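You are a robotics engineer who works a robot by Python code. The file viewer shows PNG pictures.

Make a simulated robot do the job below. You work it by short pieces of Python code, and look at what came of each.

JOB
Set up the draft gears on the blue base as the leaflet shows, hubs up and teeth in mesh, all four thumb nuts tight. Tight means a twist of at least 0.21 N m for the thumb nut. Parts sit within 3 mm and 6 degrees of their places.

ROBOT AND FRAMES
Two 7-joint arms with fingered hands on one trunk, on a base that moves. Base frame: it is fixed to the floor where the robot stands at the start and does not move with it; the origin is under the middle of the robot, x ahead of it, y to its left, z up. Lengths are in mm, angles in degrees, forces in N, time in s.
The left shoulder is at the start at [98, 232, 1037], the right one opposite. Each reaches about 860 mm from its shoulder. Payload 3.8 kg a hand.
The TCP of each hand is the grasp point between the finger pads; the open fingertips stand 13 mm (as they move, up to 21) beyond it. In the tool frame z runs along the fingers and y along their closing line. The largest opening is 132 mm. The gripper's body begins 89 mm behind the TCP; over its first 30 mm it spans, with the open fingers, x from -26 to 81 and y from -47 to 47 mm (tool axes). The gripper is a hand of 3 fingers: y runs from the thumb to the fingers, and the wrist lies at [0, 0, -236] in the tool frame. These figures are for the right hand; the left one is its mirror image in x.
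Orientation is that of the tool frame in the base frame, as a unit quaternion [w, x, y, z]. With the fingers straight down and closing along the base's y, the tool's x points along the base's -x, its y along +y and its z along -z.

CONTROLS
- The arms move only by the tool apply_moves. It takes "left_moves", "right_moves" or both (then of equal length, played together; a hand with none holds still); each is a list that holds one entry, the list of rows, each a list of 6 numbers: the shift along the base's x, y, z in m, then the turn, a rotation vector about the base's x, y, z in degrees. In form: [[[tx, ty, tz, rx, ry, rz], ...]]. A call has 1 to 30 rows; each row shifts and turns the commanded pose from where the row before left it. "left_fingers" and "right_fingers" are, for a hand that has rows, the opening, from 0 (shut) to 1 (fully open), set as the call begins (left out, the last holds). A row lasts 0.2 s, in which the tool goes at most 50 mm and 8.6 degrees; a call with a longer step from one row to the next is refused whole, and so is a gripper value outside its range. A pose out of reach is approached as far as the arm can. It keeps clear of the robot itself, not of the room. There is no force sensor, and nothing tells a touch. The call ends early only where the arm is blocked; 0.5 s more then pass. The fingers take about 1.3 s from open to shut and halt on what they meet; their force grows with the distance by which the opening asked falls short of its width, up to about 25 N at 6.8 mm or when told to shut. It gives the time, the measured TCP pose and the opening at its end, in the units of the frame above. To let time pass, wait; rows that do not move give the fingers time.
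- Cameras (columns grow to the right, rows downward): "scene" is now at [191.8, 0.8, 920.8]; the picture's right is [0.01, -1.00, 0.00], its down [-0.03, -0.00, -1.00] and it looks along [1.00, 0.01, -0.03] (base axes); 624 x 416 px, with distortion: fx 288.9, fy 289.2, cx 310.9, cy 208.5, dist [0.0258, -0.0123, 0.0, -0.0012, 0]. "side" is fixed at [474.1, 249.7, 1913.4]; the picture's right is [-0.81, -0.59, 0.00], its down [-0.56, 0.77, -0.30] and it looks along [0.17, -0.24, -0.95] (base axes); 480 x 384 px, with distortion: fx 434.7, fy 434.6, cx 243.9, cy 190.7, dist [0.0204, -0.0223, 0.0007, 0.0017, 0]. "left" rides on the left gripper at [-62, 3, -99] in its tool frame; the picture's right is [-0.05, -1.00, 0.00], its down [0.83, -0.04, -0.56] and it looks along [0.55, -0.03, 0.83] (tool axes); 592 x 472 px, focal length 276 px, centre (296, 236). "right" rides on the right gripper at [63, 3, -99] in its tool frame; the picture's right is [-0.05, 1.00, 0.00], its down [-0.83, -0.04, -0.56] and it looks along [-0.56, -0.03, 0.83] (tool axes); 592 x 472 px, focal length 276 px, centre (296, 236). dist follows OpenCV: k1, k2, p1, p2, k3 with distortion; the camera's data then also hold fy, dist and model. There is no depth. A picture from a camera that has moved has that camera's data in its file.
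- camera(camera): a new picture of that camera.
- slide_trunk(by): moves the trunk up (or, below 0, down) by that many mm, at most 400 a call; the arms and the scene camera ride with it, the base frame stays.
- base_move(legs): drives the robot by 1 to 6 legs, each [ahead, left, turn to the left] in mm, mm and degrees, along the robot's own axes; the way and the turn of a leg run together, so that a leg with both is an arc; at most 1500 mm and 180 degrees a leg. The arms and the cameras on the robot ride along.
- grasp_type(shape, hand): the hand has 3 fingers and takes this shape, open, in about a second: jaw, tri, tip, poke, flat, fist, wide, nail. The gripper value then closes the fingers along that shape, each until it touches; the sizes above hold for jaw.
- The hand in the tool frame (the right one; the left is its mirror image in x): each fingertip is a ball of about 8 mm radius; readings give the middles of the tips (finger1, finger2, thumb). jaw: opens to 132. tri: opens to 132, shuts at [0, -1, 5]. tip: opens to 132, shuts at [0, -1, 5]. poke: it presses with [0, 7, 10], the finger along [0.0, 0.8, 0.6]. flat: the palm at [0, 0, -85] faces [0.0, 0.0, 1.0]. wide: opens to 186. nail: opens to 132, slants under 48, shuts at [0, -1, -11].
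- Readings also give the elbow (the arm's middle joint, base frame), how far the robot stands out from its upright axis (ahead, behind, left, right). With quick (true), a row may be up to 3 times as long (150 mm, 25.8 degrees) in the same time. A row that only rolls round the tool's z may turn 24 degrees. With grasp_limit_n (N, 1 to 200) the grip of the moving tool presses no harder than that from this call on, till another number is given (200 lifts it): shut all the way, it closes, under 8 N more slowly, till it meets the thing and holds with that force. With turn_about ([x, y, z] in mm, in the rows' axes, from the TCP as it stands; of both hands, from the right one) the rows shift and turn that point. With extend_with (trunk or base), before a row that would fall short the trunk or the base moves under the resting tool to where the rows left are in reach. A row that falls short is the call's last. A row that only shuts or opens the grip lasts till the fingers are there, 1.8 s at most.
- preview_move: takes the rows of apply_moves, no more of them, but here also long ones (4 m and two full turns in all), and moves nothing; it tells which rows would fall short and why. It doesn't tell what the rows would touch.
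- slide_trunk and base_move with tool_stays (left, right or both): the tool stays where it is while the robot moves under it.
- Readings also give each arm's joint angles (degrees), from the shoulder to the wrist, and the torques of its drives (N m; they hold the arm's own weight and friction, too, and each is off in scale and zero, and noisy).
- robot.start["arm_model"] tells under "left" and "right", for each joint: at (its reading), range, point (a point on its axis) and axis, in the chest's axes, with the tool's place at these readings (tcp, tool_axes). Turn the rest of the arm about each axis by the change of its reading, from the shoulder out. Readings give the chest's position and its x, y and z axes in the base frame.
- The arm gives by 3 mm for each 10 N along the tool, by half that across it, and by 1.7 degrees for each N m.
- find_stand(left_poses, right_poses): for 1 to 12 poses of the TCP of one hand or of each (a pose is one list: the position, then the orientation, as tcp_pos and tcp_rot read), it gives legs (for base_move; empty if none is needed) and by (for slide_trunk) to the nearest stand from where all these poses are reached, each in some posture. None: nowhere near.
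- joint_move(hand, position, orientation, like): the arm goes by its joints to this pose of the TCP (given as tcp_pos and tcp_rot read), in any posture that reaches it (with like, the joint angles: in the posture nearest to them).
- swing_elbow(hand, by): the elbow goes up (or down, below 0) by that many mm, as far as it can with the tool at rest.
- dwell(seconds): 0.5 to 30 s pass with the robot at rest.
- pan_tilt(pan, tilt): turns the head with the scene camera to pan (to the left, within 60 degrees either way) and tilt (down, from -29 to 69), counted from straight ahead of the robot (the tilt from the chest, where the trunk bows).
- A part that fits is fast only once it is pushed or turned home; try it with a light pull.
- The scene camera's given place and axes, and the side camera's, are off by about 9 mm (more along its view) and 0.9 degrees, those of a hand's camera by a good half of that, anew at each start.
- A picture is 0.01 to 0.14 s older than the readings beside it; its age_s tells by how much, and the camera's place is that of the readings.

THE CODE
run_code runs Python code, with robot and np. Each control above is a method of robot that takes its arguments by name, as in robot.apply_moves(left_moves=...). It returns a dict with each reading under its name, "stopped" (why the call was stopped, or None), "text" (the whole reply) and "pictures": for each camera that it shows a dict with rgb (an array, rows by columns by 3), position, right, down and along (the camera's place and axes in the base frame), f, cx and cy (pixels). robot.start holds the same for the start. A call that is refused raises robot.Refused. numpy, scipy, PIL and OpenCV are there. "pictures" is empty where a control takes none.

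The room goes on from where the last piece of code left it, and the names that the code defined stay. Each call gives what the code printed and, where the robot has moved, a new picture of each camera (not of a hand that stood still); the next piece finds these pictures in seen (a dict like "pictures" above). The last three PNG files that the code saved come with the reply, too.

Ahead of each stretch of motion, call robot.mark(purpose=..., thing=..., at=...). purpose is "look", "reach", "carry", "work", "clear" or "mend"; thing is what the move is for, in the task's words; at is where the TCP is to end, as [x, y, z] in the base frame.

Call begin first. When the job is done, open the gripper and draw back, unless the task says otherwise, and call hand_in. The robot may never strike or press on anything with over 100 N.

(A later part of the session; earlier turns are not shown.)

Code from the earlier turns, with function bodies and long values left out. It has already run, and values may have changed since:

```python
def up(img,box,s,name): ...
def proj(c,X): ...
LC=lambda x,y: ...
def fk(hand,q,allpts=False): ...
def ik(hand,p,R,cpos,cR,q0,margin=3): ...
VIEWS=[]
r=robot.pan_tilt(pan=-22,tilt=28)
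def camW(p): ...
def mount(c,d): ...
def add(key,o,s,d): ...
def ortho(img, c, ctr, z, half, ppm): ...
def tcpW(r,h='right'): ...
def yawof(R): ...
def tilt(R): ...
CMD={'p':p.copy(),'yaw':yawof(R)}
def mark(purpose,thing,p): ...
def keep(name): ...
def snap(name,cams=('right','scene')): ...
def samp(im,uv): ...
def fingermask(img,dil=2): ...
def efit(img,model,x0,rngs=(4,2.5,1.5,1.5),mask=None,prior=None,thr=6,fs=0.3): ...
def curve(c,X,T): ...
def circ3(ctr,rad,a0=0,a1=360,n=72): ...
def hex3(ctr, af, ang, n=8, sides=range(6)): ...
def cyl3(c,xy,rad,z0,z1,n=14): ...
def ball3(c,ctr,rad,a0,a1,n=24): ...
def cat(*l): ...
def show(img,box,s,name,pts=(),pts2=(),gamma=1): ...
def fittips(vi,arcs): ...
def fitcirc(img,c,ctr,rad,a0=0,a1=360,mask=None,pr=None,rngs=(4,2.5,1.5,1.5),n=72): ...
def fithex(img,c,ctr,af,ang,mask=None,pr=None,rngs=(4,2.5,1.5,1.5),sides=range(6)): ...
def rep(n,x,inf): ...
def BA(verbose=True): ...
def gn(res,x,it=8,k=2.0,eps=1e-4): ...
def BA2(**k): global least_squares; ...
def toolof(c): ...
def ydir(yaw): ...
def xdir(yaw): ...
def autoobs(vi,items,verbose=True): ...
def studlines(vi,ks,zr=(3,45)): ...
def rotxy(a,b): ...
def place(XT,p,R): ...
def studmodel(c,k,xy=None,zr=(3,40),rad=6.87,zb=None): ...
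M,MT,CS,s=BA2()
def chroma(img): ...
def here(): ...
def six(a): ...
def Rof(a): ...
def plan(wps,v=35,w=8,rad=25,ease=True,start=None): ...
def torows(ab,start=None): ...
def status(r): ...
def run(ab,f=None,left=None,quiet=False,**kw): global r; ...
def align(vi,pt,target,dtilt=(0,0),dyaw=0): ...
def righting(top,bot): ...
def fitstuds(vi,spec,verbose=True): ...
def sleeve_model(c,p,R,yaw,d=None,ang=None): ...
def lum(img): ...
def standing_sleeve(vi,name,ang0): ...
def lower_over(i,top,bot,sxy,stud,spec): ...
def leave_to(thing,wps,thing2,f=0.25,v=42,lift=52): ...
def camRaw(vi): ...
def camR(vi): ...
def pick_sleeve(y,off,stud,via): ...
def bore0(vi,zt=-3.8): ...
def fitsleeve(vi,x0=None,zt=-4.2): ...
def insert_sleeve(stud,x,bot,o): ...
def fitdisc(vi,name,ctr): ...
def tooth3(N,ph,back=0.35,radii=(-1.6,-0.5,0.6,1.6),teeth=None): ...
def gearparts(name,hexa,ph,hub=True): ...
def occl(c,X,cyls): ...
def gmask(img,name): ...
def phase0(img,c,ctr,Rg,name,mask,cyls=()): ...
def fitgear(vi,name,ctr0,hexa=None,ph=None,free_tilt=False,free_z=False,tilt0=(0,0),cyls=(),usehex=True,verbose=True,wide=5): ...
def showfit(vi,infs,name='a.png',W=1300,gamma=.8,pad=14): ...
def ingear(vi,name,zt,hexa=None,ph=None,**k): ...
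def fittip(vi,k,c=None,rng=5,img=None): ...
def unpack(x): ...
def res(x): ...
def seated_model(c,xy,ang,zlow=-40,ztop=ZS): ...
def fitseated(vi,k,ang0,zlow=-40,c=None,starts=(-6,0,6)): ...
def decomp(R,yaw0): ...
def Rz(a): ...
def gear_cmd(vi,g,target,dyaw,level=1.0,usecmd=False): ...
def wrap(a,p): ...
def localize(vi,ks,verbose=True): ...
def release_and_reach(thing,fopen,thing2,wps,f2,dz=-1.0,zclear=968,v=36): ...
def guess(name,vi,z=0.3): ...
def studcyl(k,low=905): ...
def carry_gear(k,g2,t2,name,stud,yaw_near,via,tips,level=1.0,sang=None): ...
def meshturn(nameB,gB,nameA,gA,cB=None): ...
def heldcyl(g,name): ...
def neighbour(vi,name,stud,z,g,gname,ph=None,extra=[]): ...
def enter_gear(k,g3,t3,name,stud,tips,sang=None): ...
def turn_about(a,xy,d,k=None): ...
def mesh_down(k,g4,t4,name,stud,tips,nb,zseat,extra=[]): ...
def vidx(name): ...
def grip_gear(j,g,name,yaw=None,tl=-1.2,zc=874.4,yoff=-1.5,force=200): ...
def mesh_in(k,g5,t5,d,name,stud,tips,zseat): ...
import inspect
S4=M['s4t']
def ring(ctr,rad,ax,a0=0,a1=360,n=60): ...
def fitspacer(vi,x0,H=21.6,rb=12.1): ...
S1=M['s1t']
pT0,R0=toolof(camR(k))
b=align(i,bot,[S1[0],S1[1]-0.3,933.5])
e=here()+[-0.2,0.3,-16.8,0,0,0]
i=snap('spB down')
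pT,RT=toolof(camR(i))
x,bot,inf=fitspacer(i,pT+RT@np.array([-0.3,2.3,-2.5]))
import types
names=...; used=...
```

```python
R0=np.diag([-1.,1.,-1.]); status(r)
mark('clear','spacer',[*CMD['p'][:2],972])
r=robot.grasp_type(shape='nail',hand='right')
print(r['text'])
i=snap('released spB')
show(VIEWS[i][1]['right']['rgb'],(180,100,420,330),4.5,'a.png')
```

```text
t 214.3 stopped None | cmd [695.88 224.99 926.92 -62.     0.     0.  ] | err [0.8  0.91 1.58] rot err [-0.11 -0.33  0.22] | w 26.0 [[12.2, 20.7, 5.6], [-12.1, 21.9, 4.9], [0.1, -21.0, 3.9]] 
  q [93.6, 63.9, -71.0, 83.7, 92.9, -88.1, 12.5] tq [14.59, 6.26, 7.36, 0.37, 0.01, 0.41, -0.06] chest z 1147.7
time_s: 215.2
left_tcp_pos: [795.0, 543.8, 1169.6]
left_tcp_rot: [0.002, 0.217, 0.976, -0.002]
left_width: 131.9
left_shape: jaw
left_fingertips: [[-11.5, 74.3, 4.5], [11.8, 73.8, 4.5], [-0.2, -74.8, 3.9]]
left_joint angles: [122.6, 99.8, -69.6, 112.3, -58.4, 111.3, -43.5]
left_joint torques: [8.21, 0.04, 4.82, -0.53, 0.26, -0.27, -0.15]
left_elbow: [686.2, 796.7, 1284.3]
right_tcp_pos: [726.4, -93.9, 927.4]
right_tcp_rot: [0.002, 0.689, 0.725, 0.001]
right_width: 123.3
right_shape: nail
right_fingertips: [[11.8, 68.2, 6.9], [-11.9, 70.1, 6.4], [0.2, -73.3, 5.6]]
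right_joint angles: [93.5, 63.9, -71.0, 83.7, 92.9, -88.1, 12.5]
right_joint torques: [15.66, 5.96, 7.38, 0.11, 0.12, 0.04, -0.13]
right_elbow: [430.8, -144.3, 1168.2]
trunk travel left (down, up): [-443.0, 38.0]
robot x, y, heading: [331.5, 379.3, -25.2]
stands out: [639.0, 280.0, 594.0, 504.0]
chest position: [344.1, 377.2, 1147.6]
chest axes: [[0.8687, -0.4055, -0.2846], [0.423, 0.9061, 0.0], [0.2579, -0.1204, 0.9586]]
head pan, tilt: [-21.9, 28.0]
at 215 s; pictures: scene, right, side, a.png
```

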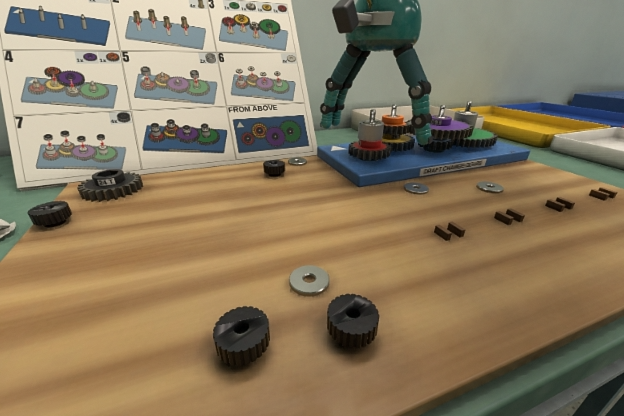

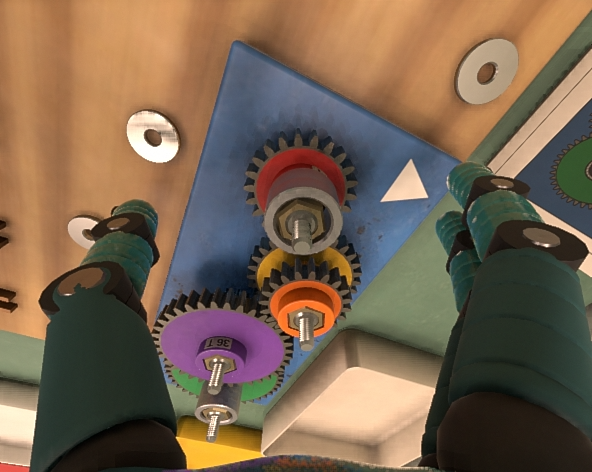

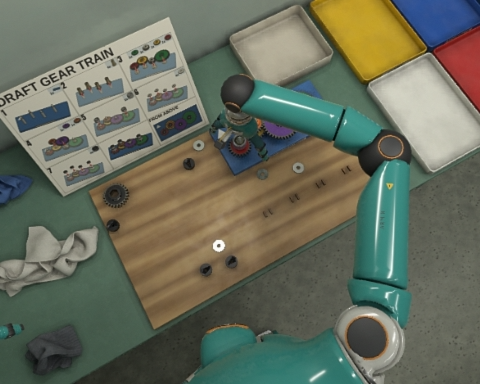

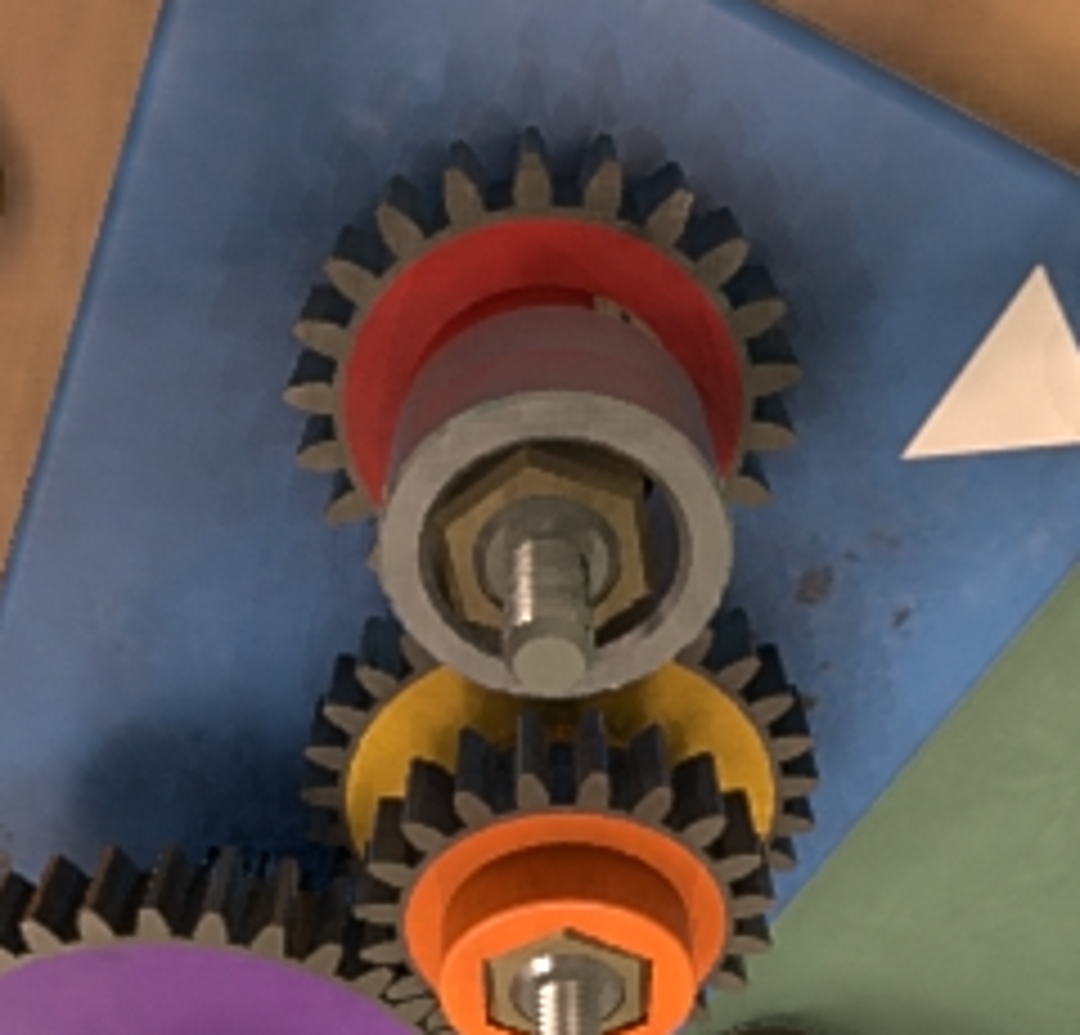

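```python
def fitwasher(vi,p0,z=866.8):
    c=camR(vi); img=VIEWS[vi][1]['right']['rgb']; fm=fingermask(img,1); best=None
    d=c['t'][:2]-np.array(p0[:2]); a=np.degrees(np.arctan2(d[1],d[0]))
    for dx in (-2,0,2):
        for dy in (-2,0,2):
            y,inf=efit(lum(img),lambda y:curve(c,*cat(circ3([y[0],y[1],z],y[2],n=60),circ3([y[0],y[1],z],y[3],n=24))),[p0[0]+dx,p0[1]+dy,14.6,4.7],rngs=(4,2.5,1.5,1),mask=fm,prior=[99,99,.3,.2],thr=5)
            if best is None or inf['inl']-inf['med']>best[1]['inl']-best[1]['med']: best=(y,inf)
    return best
k=vidx('spB down')
for w_ in ('wA','wB','wC'):
    y,inf=fitwasher(k,M[w_]); print(w_,y,inf['inl'],inf['n'],M[w_]); M[w_+'2']=np.r_[y[:2],866.8]
a=here(); a[2]=962
run(plan([a],v=28,ease=False),quiet=True)
wa=M['wA2']; hv=np.r_[wa[:2],893,-45,0,0]
mark('reach','washer',hv)
ab=plan([np.r_[CMD['p'][:2]+[-8,-5],985,-61,0,0],np.r_[wa[:2]+[25,20],975,-48,0,0],np.r_[wa[:2],925,-45,0,0],hv],v=32,rad=25)
pv=robot.preview_move(right_moves=[torows(ab)]); assert 'every row is in reach' in pv['text'],pv['text']
print(len(ab))
run(ab,f=40/131.5)
i=snap('hover wA')
y,inf=fitwasher(i,wa); print(y,inf['inl'],inf['n'],toolof(camR(i))[0])
show(VIEWS[i][1]['right']['rgb'],(180,100,420,330),4.5,'a.png',[inf['p']])
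up(VIEWS[i][1]['scene']['rgb'],(420,100,580,220),7,'b.png')
```

```text
wA [582.33 115.02  14.46   4.98] 84 84 [581.97 115.63 866.87]
wB [612.22 204.48  14.56   4.97] 78 84 [612.6  204.61 866.92]
wC [762.19 311.87  14.43   5.12] 81 82 [762.58 311.46 866.91]
9
t 218.5 stopped None | cmd [582.33 115.02 893.   -45.     0.     0.  ] | err [0.18 0.5  0.4 ] rot err [-0.25 -0.07  0.25] | w 40.8 [[11.4, 28.2, -11.0], [-11.7, 27.9, -11.5], [-0.6, -30.1, -11.7]] 
  q [78.9, 89.3, -69.0, 107.9, 93.9, -78.0, -7.3] tq [10.4, 8.63, 7.2, 0.21, 0.11, 0.1, -0.1] chest z 1149.3
[582.68 115.42  14.45   5.09] 66 82 [583.3  115.51 893.08]
at 218 s; pictures: scene, right, side, a.png, b.png
```

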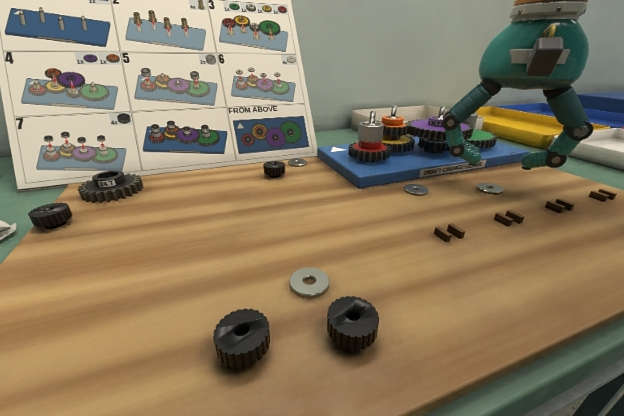

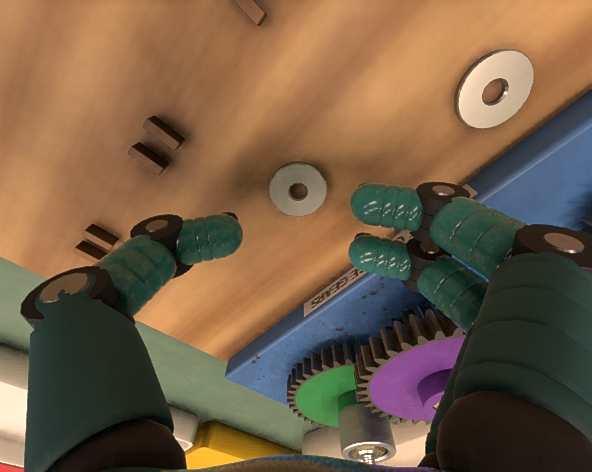

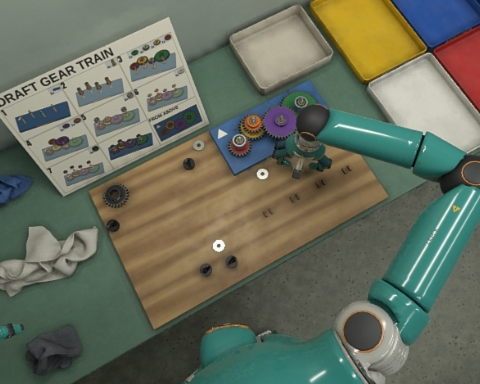

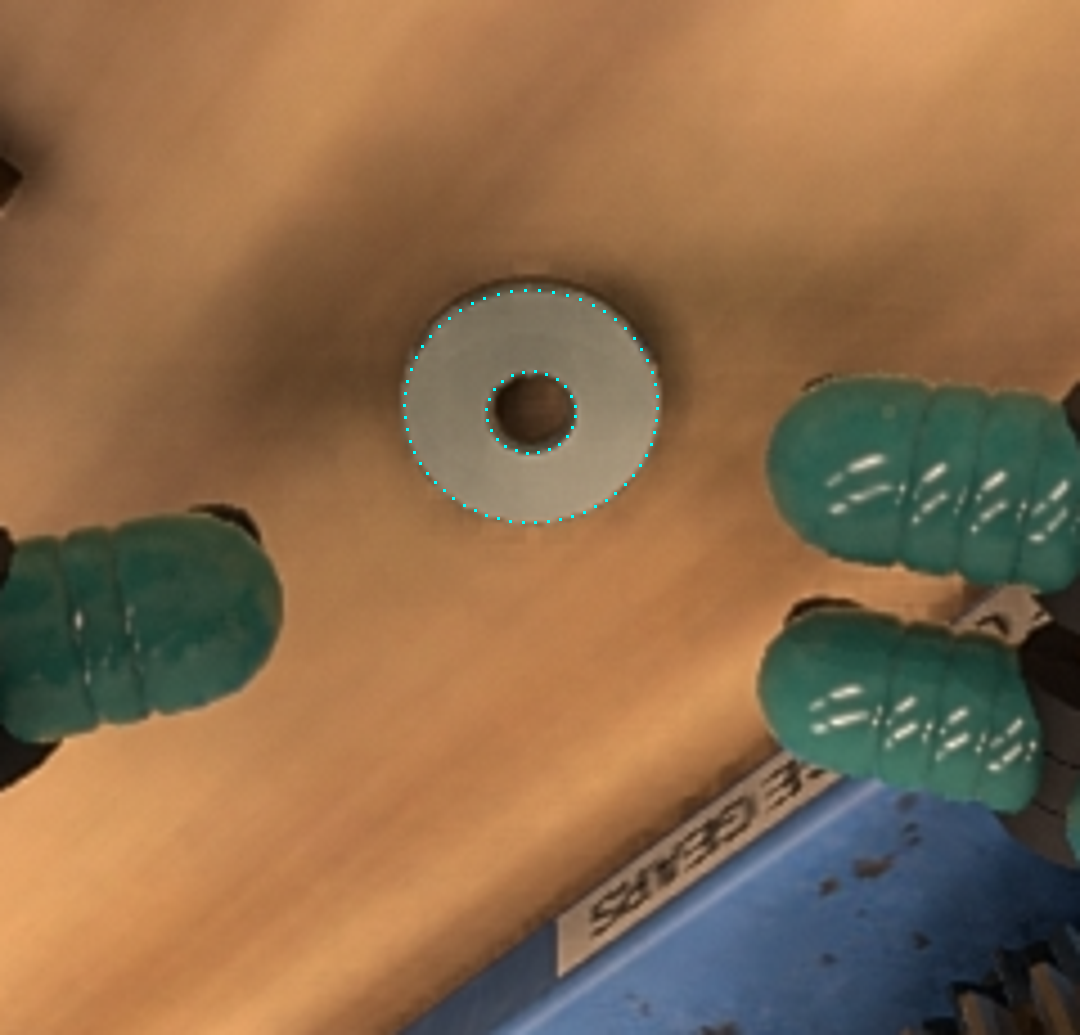

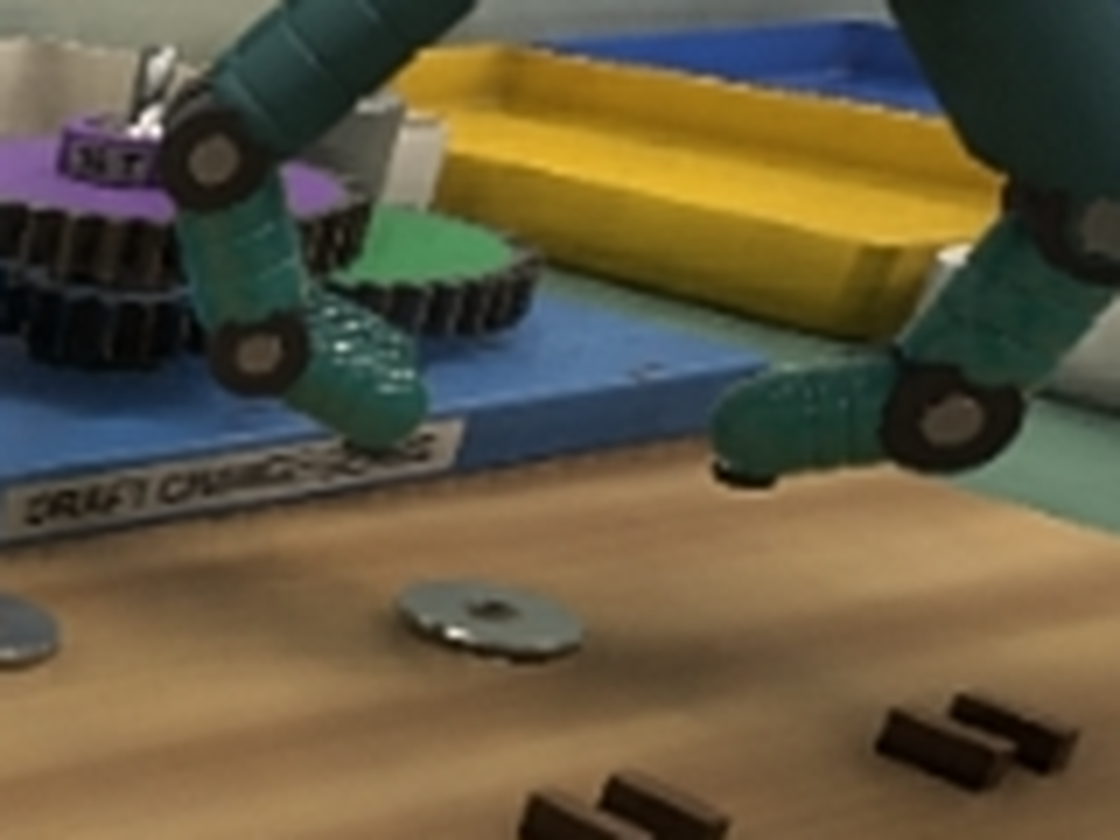

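```python
pT=toolof(camR(i))[0]; yw=-20
g=np.r_[here()[:2]+(y[:2]-pT[:2])-1.3*ydir(yw)[:2],859.6,yw,0,0]
mark('reach','washer',g)
ab=np.vstack([plan([g+[0,0,12,0,0,0]],v=12,ease=False),[g+[0,0,z,0,0,0] for z in (5,1.5,0)]])
run(ab)
i=snap('down wA')
y,inf=fitwasher(i,wa); pT,RT=toolof(camR(i)); print(y,inf['inl'],inf['n'],pT,RT.T@(np.r_[y[:2],866.8]-pT))
show(VIEWS[i][1]['right']['rgb'],(180,130,420,330),4.5,'a.png',[inf['p']])
up(VIEWS[i][1]['scene']['rgb'],(420,130,580,230),7,'b.png')
```

```text
t 220.1 stopped None | cmd [581.26 113.71 859.6  -20.     0.     0.  ] | err [0.31 0.04 1.7 ] rot err [-0.11 -0.12  0.02] | w 40.5 [[11.4, 28.2, -11.0], [-11.7, 27.9, -11.5], [0.0, -28.8, -12.3]] 
  q [77.6, 88.3, -72.2, 107.5, 91.6, -73.6, -31.9] tq [10.02, 8.15, 7.03, 0.24, 0.06, 0.16, -0.1] chest z 1148.9
[581.43 116.36  14.37   5.04] 78 84 [581.57 114.95 860.31] [ 0.6   1.25 -6.5 ]
at 220 s; pictures: scene, right, side, a.png, b.png
```

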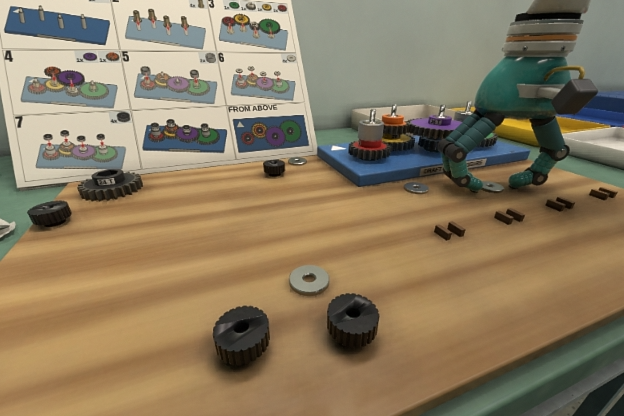

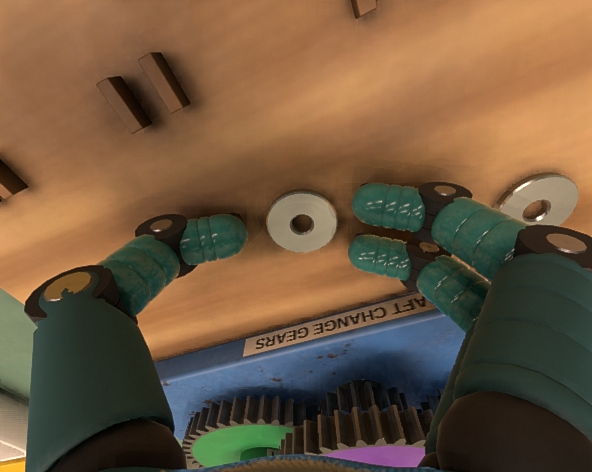

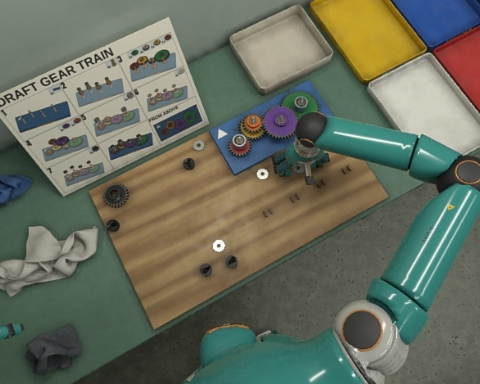

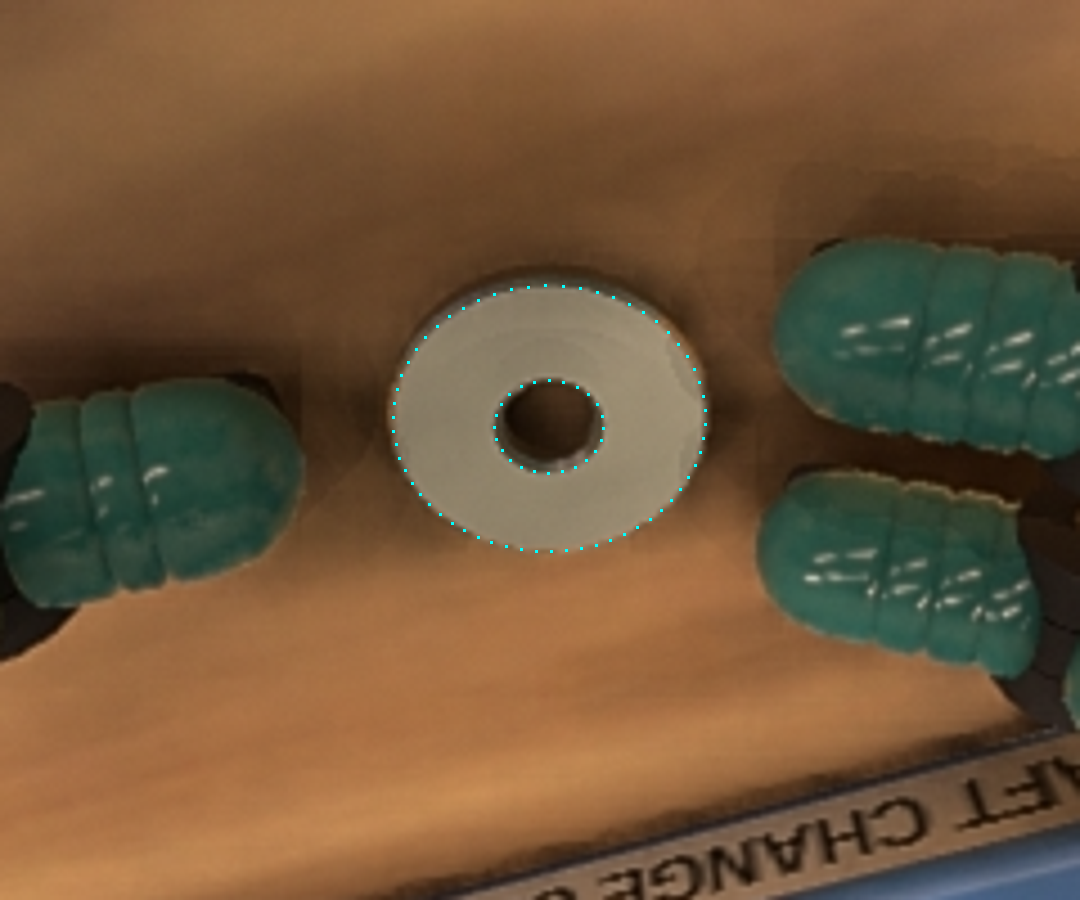

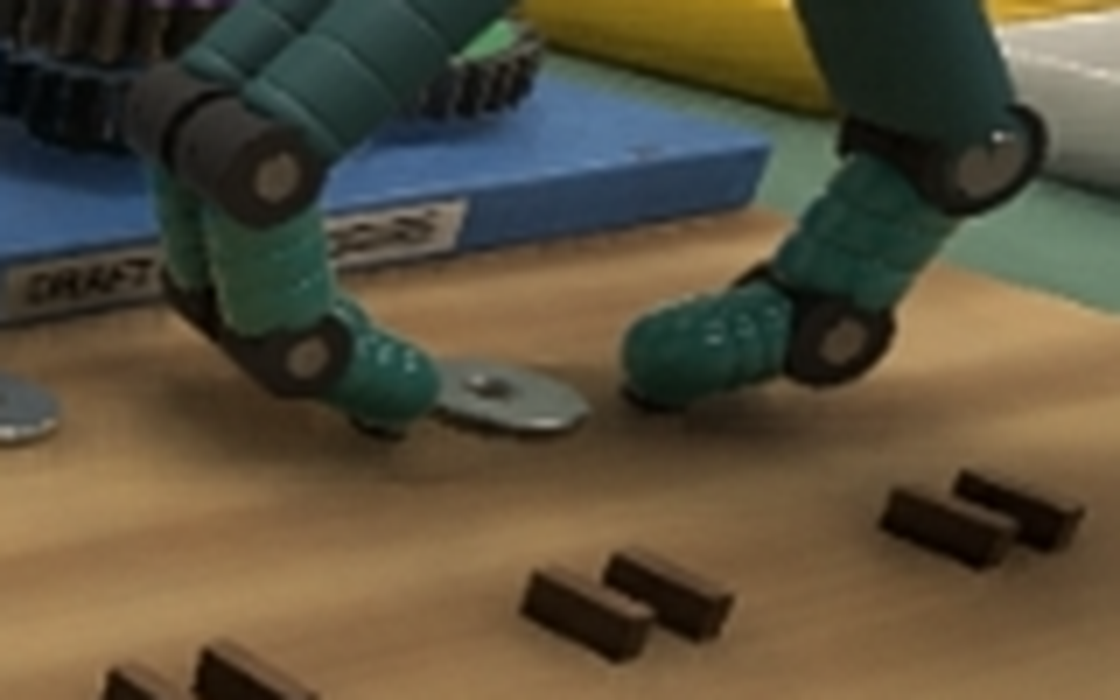

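```python
run([here()+[0,0,-0.8,0,0,0]],quiet=True)
print(r['right_fingertips'])
run([here()]*3,f=0,grasp_limit_n=5)
i=snap('grip wA')
y,inf=fitwasher(i,wa); pT,RT=toolof(camR(i)); print(y,inf['inl'],inf['n'],pT,RT.T@(np.r_[y[:2],866.8]-pT))
show(VIEWS[i][1]['right']['rgb'],(220,160,390,300),7,'a.png',[inf['p']])
up(VIEWS[i][1]['scene']['rgb'],(440,150,560,220),9,'b.png')
```

```text
[[11.4, 28.2, -11.0], [-11.7, 27.9, -11.5], [0.0, -28.8, -12.3]]
t 222.4 stopped None | cmd [581.26 113.71 858.8  -20.     0.     0.  ] | err [0.45 0.44 1.7 ] rot err [-0.23 -0.01  0.02] | w 19.1 [[12.1, 16.7, -11.2], [-12.1, 17.2, -10.1], [-0.2, -21.3, -11.6]] 
  q [77.5, 88.3, -72.2, 107.4, 91.6, -73.6, -31.8] tq [10.01, 8.09, 6.56, -0.03, 0.12, -0.1, -0.13] chest z 1148.9
[580.15 114.02  14.44   5.09] 58 67 [581.58 114.98 859.6 ] [ 1.   -1.42 -7.2 ]
at 222 s; pictures: scene, right, side, a.png, b.png
```

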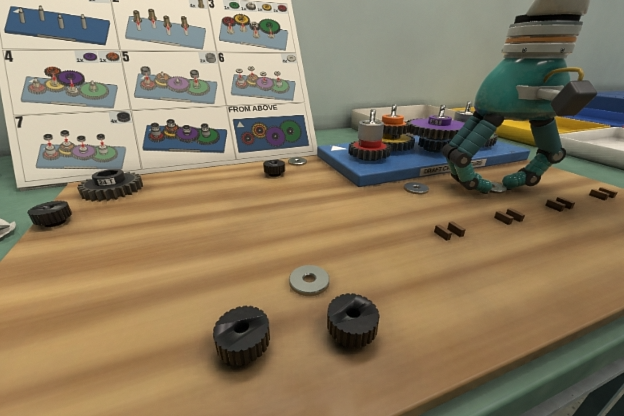

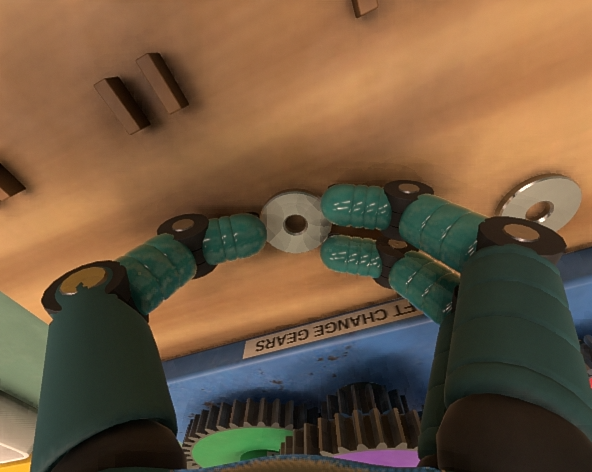

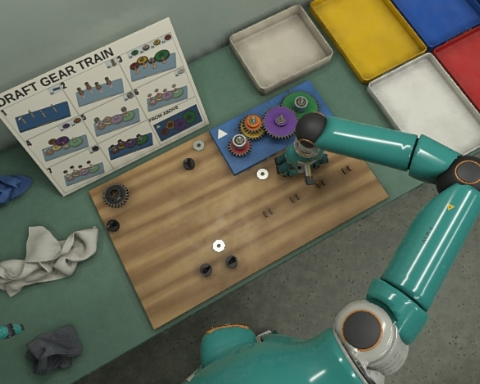

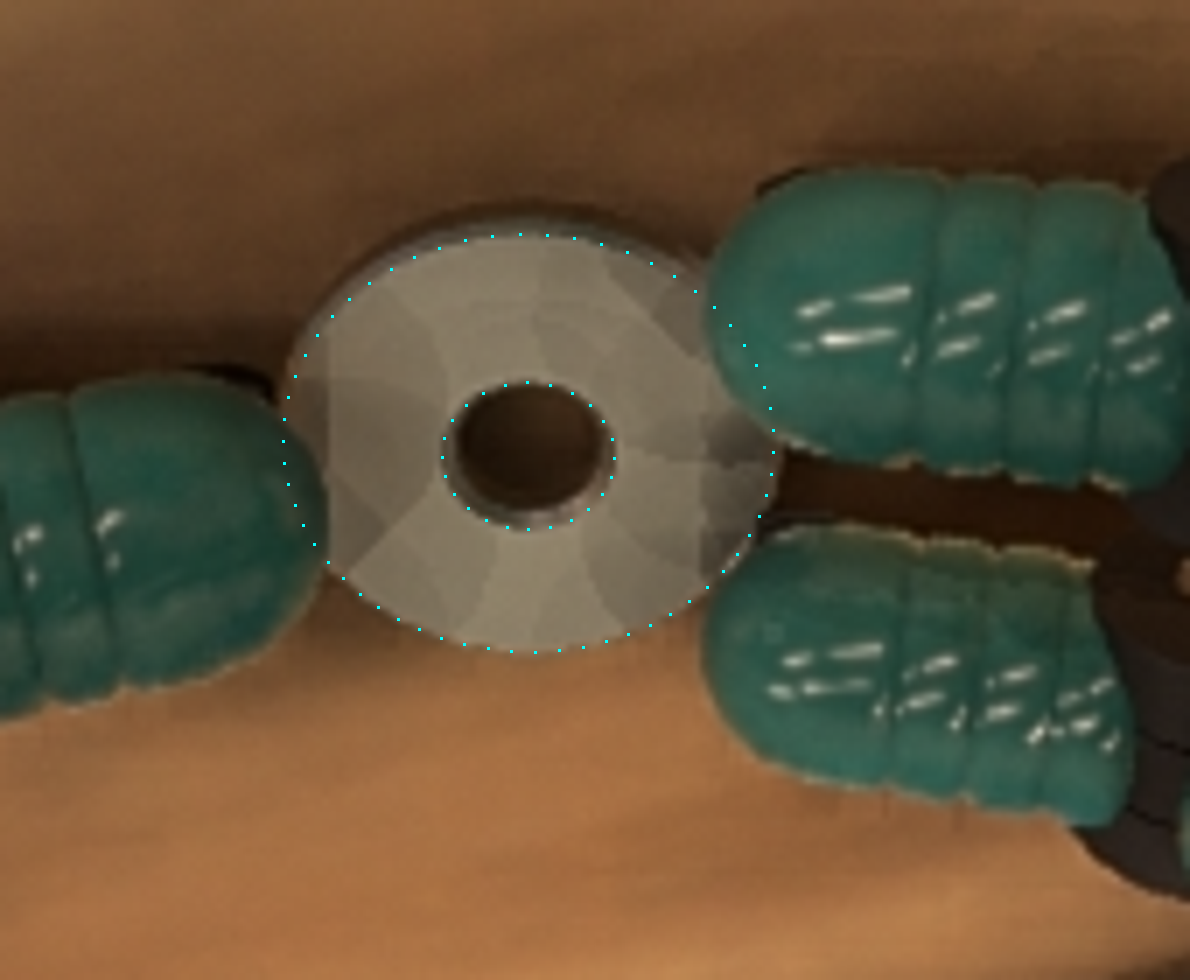

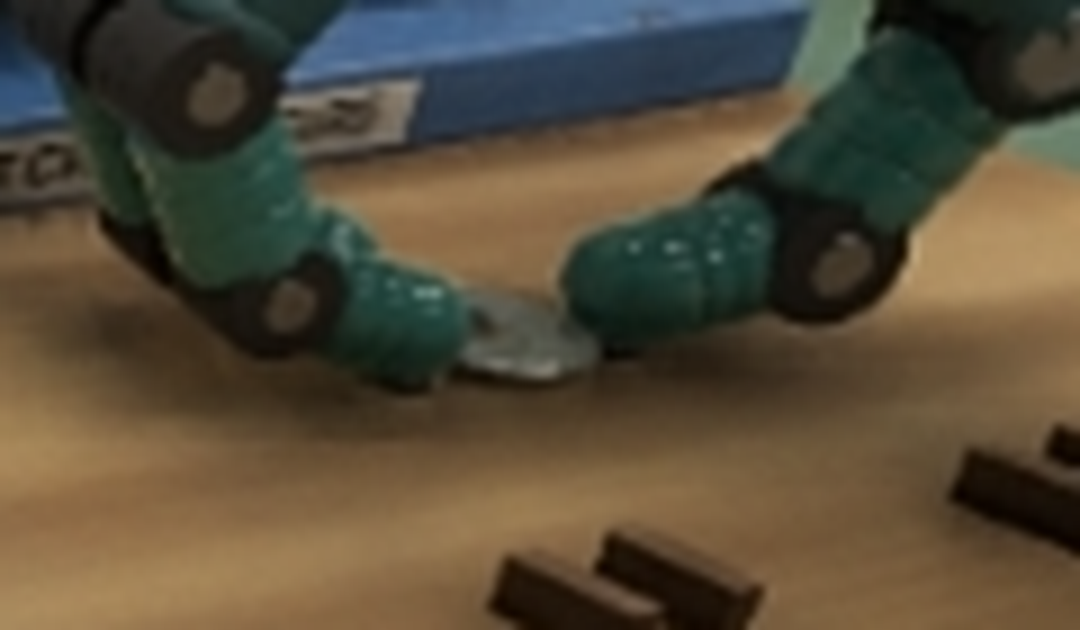

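```python
mark('carry','washer',np.r_[S4[:2],926])
a=here()
run([a+[0,0,z,0,0,0] for z in (2,7,15,23,31)])
i=snap('lift wA')
def fitw3(vi,p0,pr=(3,3,3,8,8)):
    c=camR(vi); img=VIEWS[vi][1]['right']['rgb']; fm=fingermask(img,1); best=None
    for dx,dy in ((0,0),(1.5,0),(-1.5,0),(0,1.5),(0,-1.5)):
        y,inf=efit(lum(img),lambda y:curve(c,*cat(ring(y[:3],14.45,y[3:5],n=70),ring(y[:3],y[5],y[3:5],n=28))),[p0[0]+dx,p0[1]+dy,p0[2],0,0,5.0],rngs=(3,2,1.5,1),mask=fm,prior=[*pr,.15],thr=4)
        if best is None or inf['inl']-inf['med']>best[1]['inl']-best[1]['med']: best=(y,inf)
    return best
pT,RT=toolof(camR(i)); y,inf=fitw3(i,pT+RT@np.array([1,-1.4,-7])); print(y,inf['inl'],inf['n'],RT.T@(y[:3]-pT))
show(VIEWS[i][1]['right']['rgb'],(220,160,390,300),7,'a.png',[inf['p']])
up(VIEWS[i][1]['scene']['rgb'],(440,130,560,210),9,'b.png')
```

```text
t 223.8 stopped None | cmd [581.26 113.71 889.8  -20.     0.     0.  ] | err [-0.49  0.33  0.4 ] rot err [-0.11 -0.12  0.02] | w 18.2 [[12.1, 16.4, -10.8], [-12.0, 16.0, -11.0], [0.0, -21.8, -10.2]] 
  q [79.7, 90.0, -70.2, 108.2, 94.1, -77.0, -32.4] tq [10.66, 8.06, 7.32, -0.45, 0.19, -0.01, -0.17] chest z 1148.9
[578.16 113.68 899.5    3.56   1.66   5.08] 70 79 [ 2.5  -2.03 -9.25]
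at 224 s; pictures: scene, right, side, a.png, b.png
```

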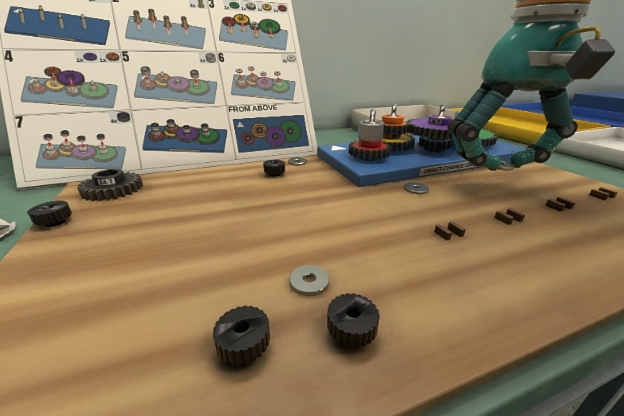

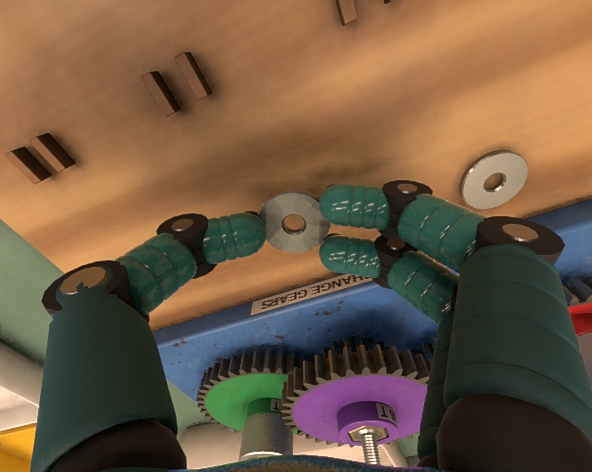

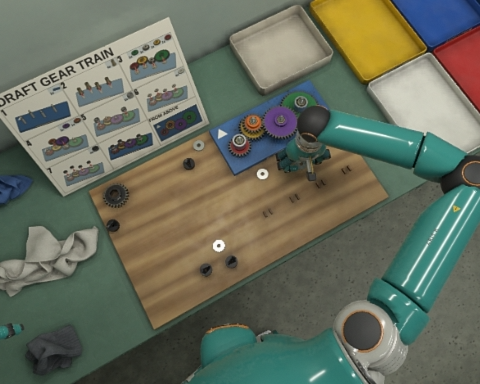

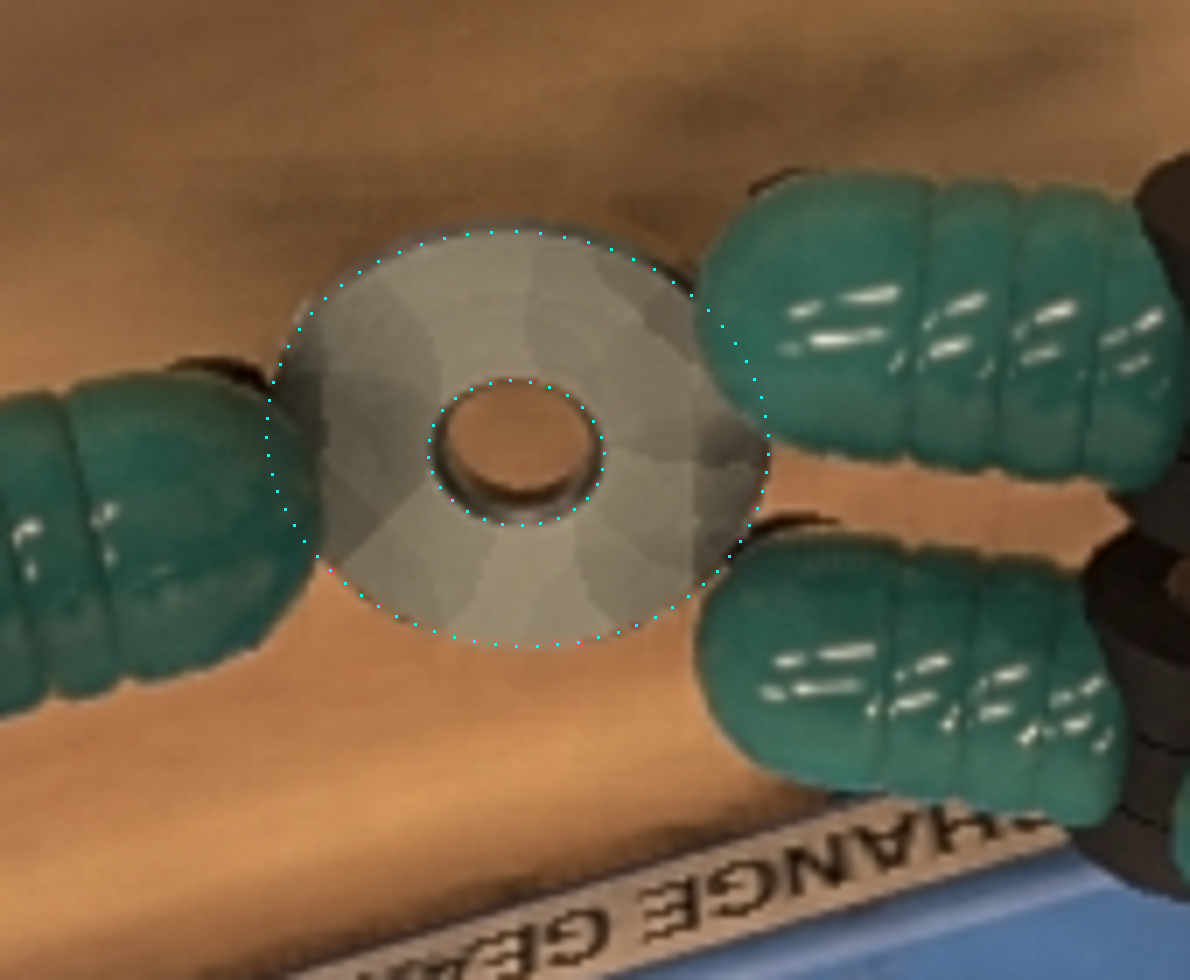

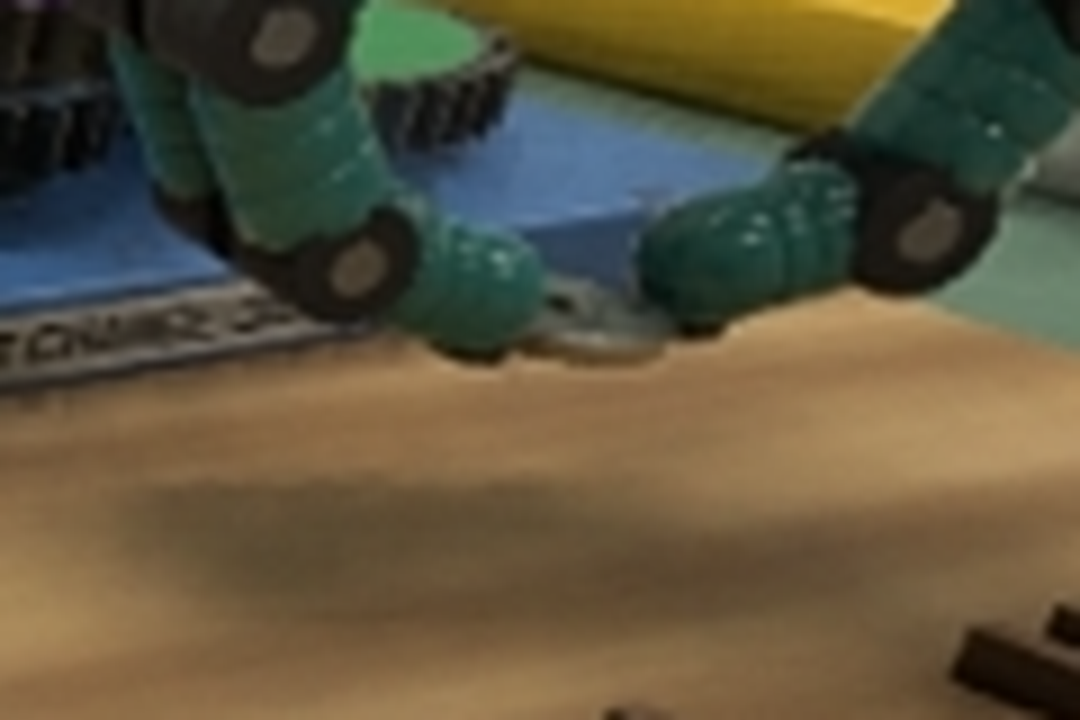

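```python
WT=np.array([0.9,-1.9,-6.3])
def over(S,yw,z,wt=WT): return np.r_[S[:2]-wt[0]*xdir(yw)[:2]-wt[1]*ydir(yw)[:2],z,yw,0,0]
hov=over(S4,-76,950)
a=here()
ab=plan([np.r_[a[:2]+[5,-5],945,-28,0,0],np.r_[660,62,970,-58,0,0],hov+[0,0,18,0,0,0],hov],v=28,w=7,rad=25)
pv=robot.preview_move(right_moves=[torows(ab)]); assert 'every row is in reach' in pv['text'],pv['text']
run(ab)
i=snap('wA over s4')
localize(i,'123')
pT,RT=toolof(camR(i)); y,inf=fitw3(i,pT+RT@WT,pr=(3,3,.1,8,8)); print(y,inf['inl'],inf['n'],RT.T@(y[:3]-pT),S4)
c=camR(i)
show(VIEWS[i][1]['right']['rgb'],(220,150,390,300),7,'a.png',[inf['p']],[proj(c,circ3(S4,3)[0]),proj(c,circ3([*S4[:2],931],16.4)[0])])
up(VIEWS[i][1]['scene']['rgb'],(410,60,530,140),9,'b.png')
```

```text
t 226.5 stopped None | cmd [716.96  36.67 950.   -76.     0.     0.  ] | err [-1.61 -0.48  0.  ] rot err [ 0.1   0.21 -0.15] | w 18.2 [[12.1, 16.4, -10.8], [-12.0, 16.0, -11.0], [0.0, -21.8, -10.2]] 
  q [90.7, 72.0, -69.1, 60.1, 94.8, -90.9, -4.9] tq [14.18, 8.1, 6.53, 0.27, 0.03, 0.15, -0.1] chest z 1149.2
  tip 1 [-1. -1.] 3.0 0 0 False
  tip 2 [-1. -1.] 3.0 0 0 False
  tip 3 [1.76 1.5 ] 3.05 20 20 True
  camera shift [-1.71 -1.46 -0.01 -0.02  0.02  0.01] true-cmd [-1.28 -0.29  0.05]
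[713.5   36.51 956.35   0.32  -2.63   5.13] 80 82 [ 0.67 -2.11 -6.29] [714.9   37.08 948.41]
at 226 s; pictures: scene, right, side, a.png, b.png
```

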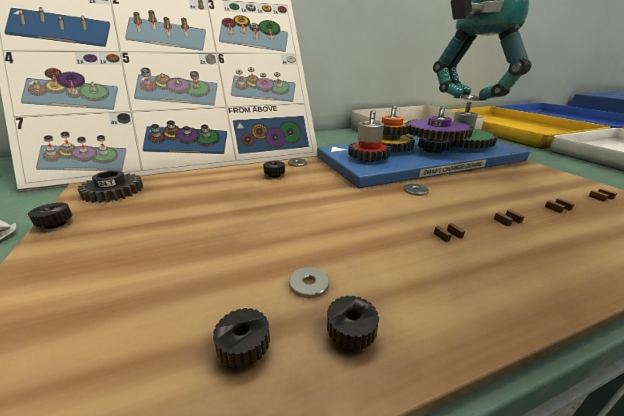

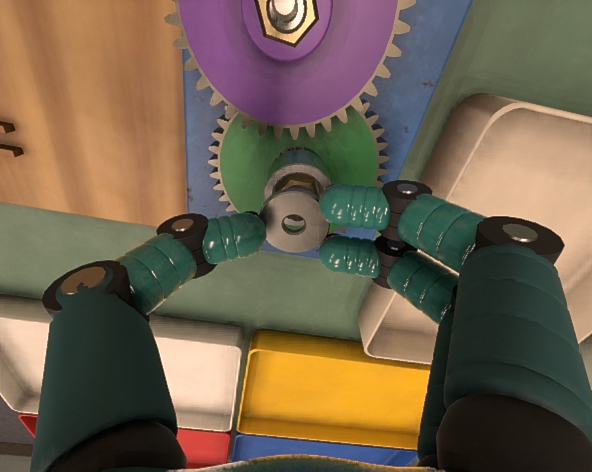

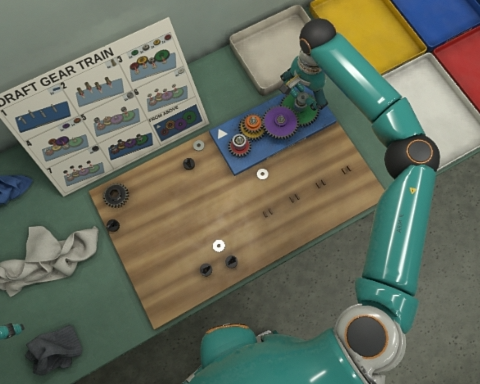

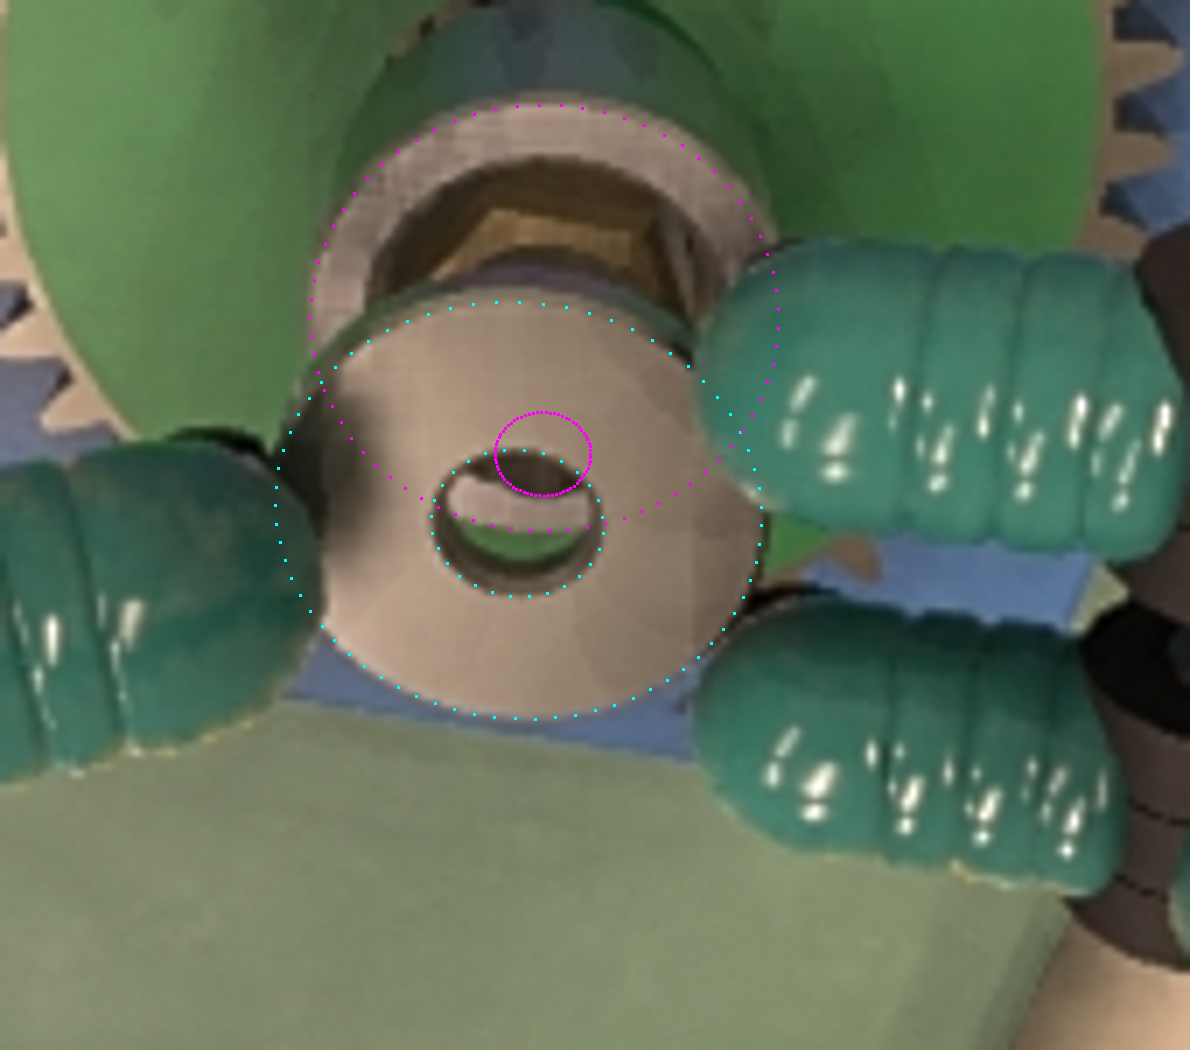

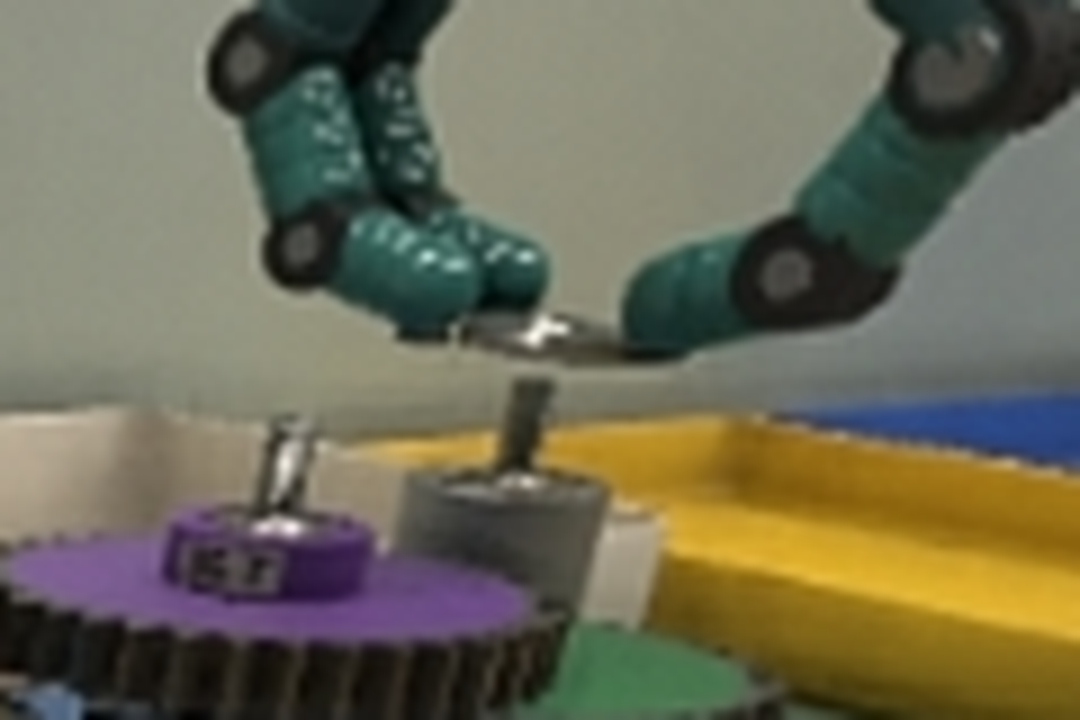

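```python
b=align(i,y[:3],[S4[0],S4[1],954.3])
e=b.copy(); e[2]-=7.5
run(np.vstack([[b],plan([e],v=2.5,ease=False,start=b)]))
i=snap('wA entering')
localize(i,'34')
pT,RT=toolof(camR(i)); y,inf=fitw3(i,pT+RT@WT,pr=(3,3,.1,8,8)); print(y,inf['inl'],inf['n'],RT.T@(y[:3]-pT),S4)
c=camR(i)
show(VIEWS[i][1]['right']['rgb'],(220,150,390,300),7,'a.png',[inf['p']],[proj(c,circ3(S4,3)[0])])
```

```text
t 227.7 stopped None | cmd [718.36  37.23 940.45 -76.     0.     0.  ] | err [ 0.66  0.57 -0.05] rot err [ 0.1   0.21 -0.15] | w 18.4 [[12.1, 16.4, -10.8], [-12.0, 16.0, -11.0], [0.0, -21.8, -10.2]] 
  q [89.9, 71.3, -69.1, 59.5, 94.5, -90.0, -5.2] tq [15.22, 7.74, 6.68, 0.33, 0.25, 0.31, -0.12] chest z 1149.1
  tip 3 [ 1.56 -0.71] 3.01 15 15 False
  tip 4 [ 1.64 -1.09] 2.99 40 40 True
  camera shift [-1.55  0.89 -0.25  0.01  0.02 -0.02] true-cmd [-0.61 -0.36 -0.06]
[715.34  36.98 946.7    0.44  -3.33   5.13] 78 81 [ 0.7  -2.33 -6.3 ] [714.9   37.08 948.41]
at 228 s; pictures: scene, right, side, a.png
```

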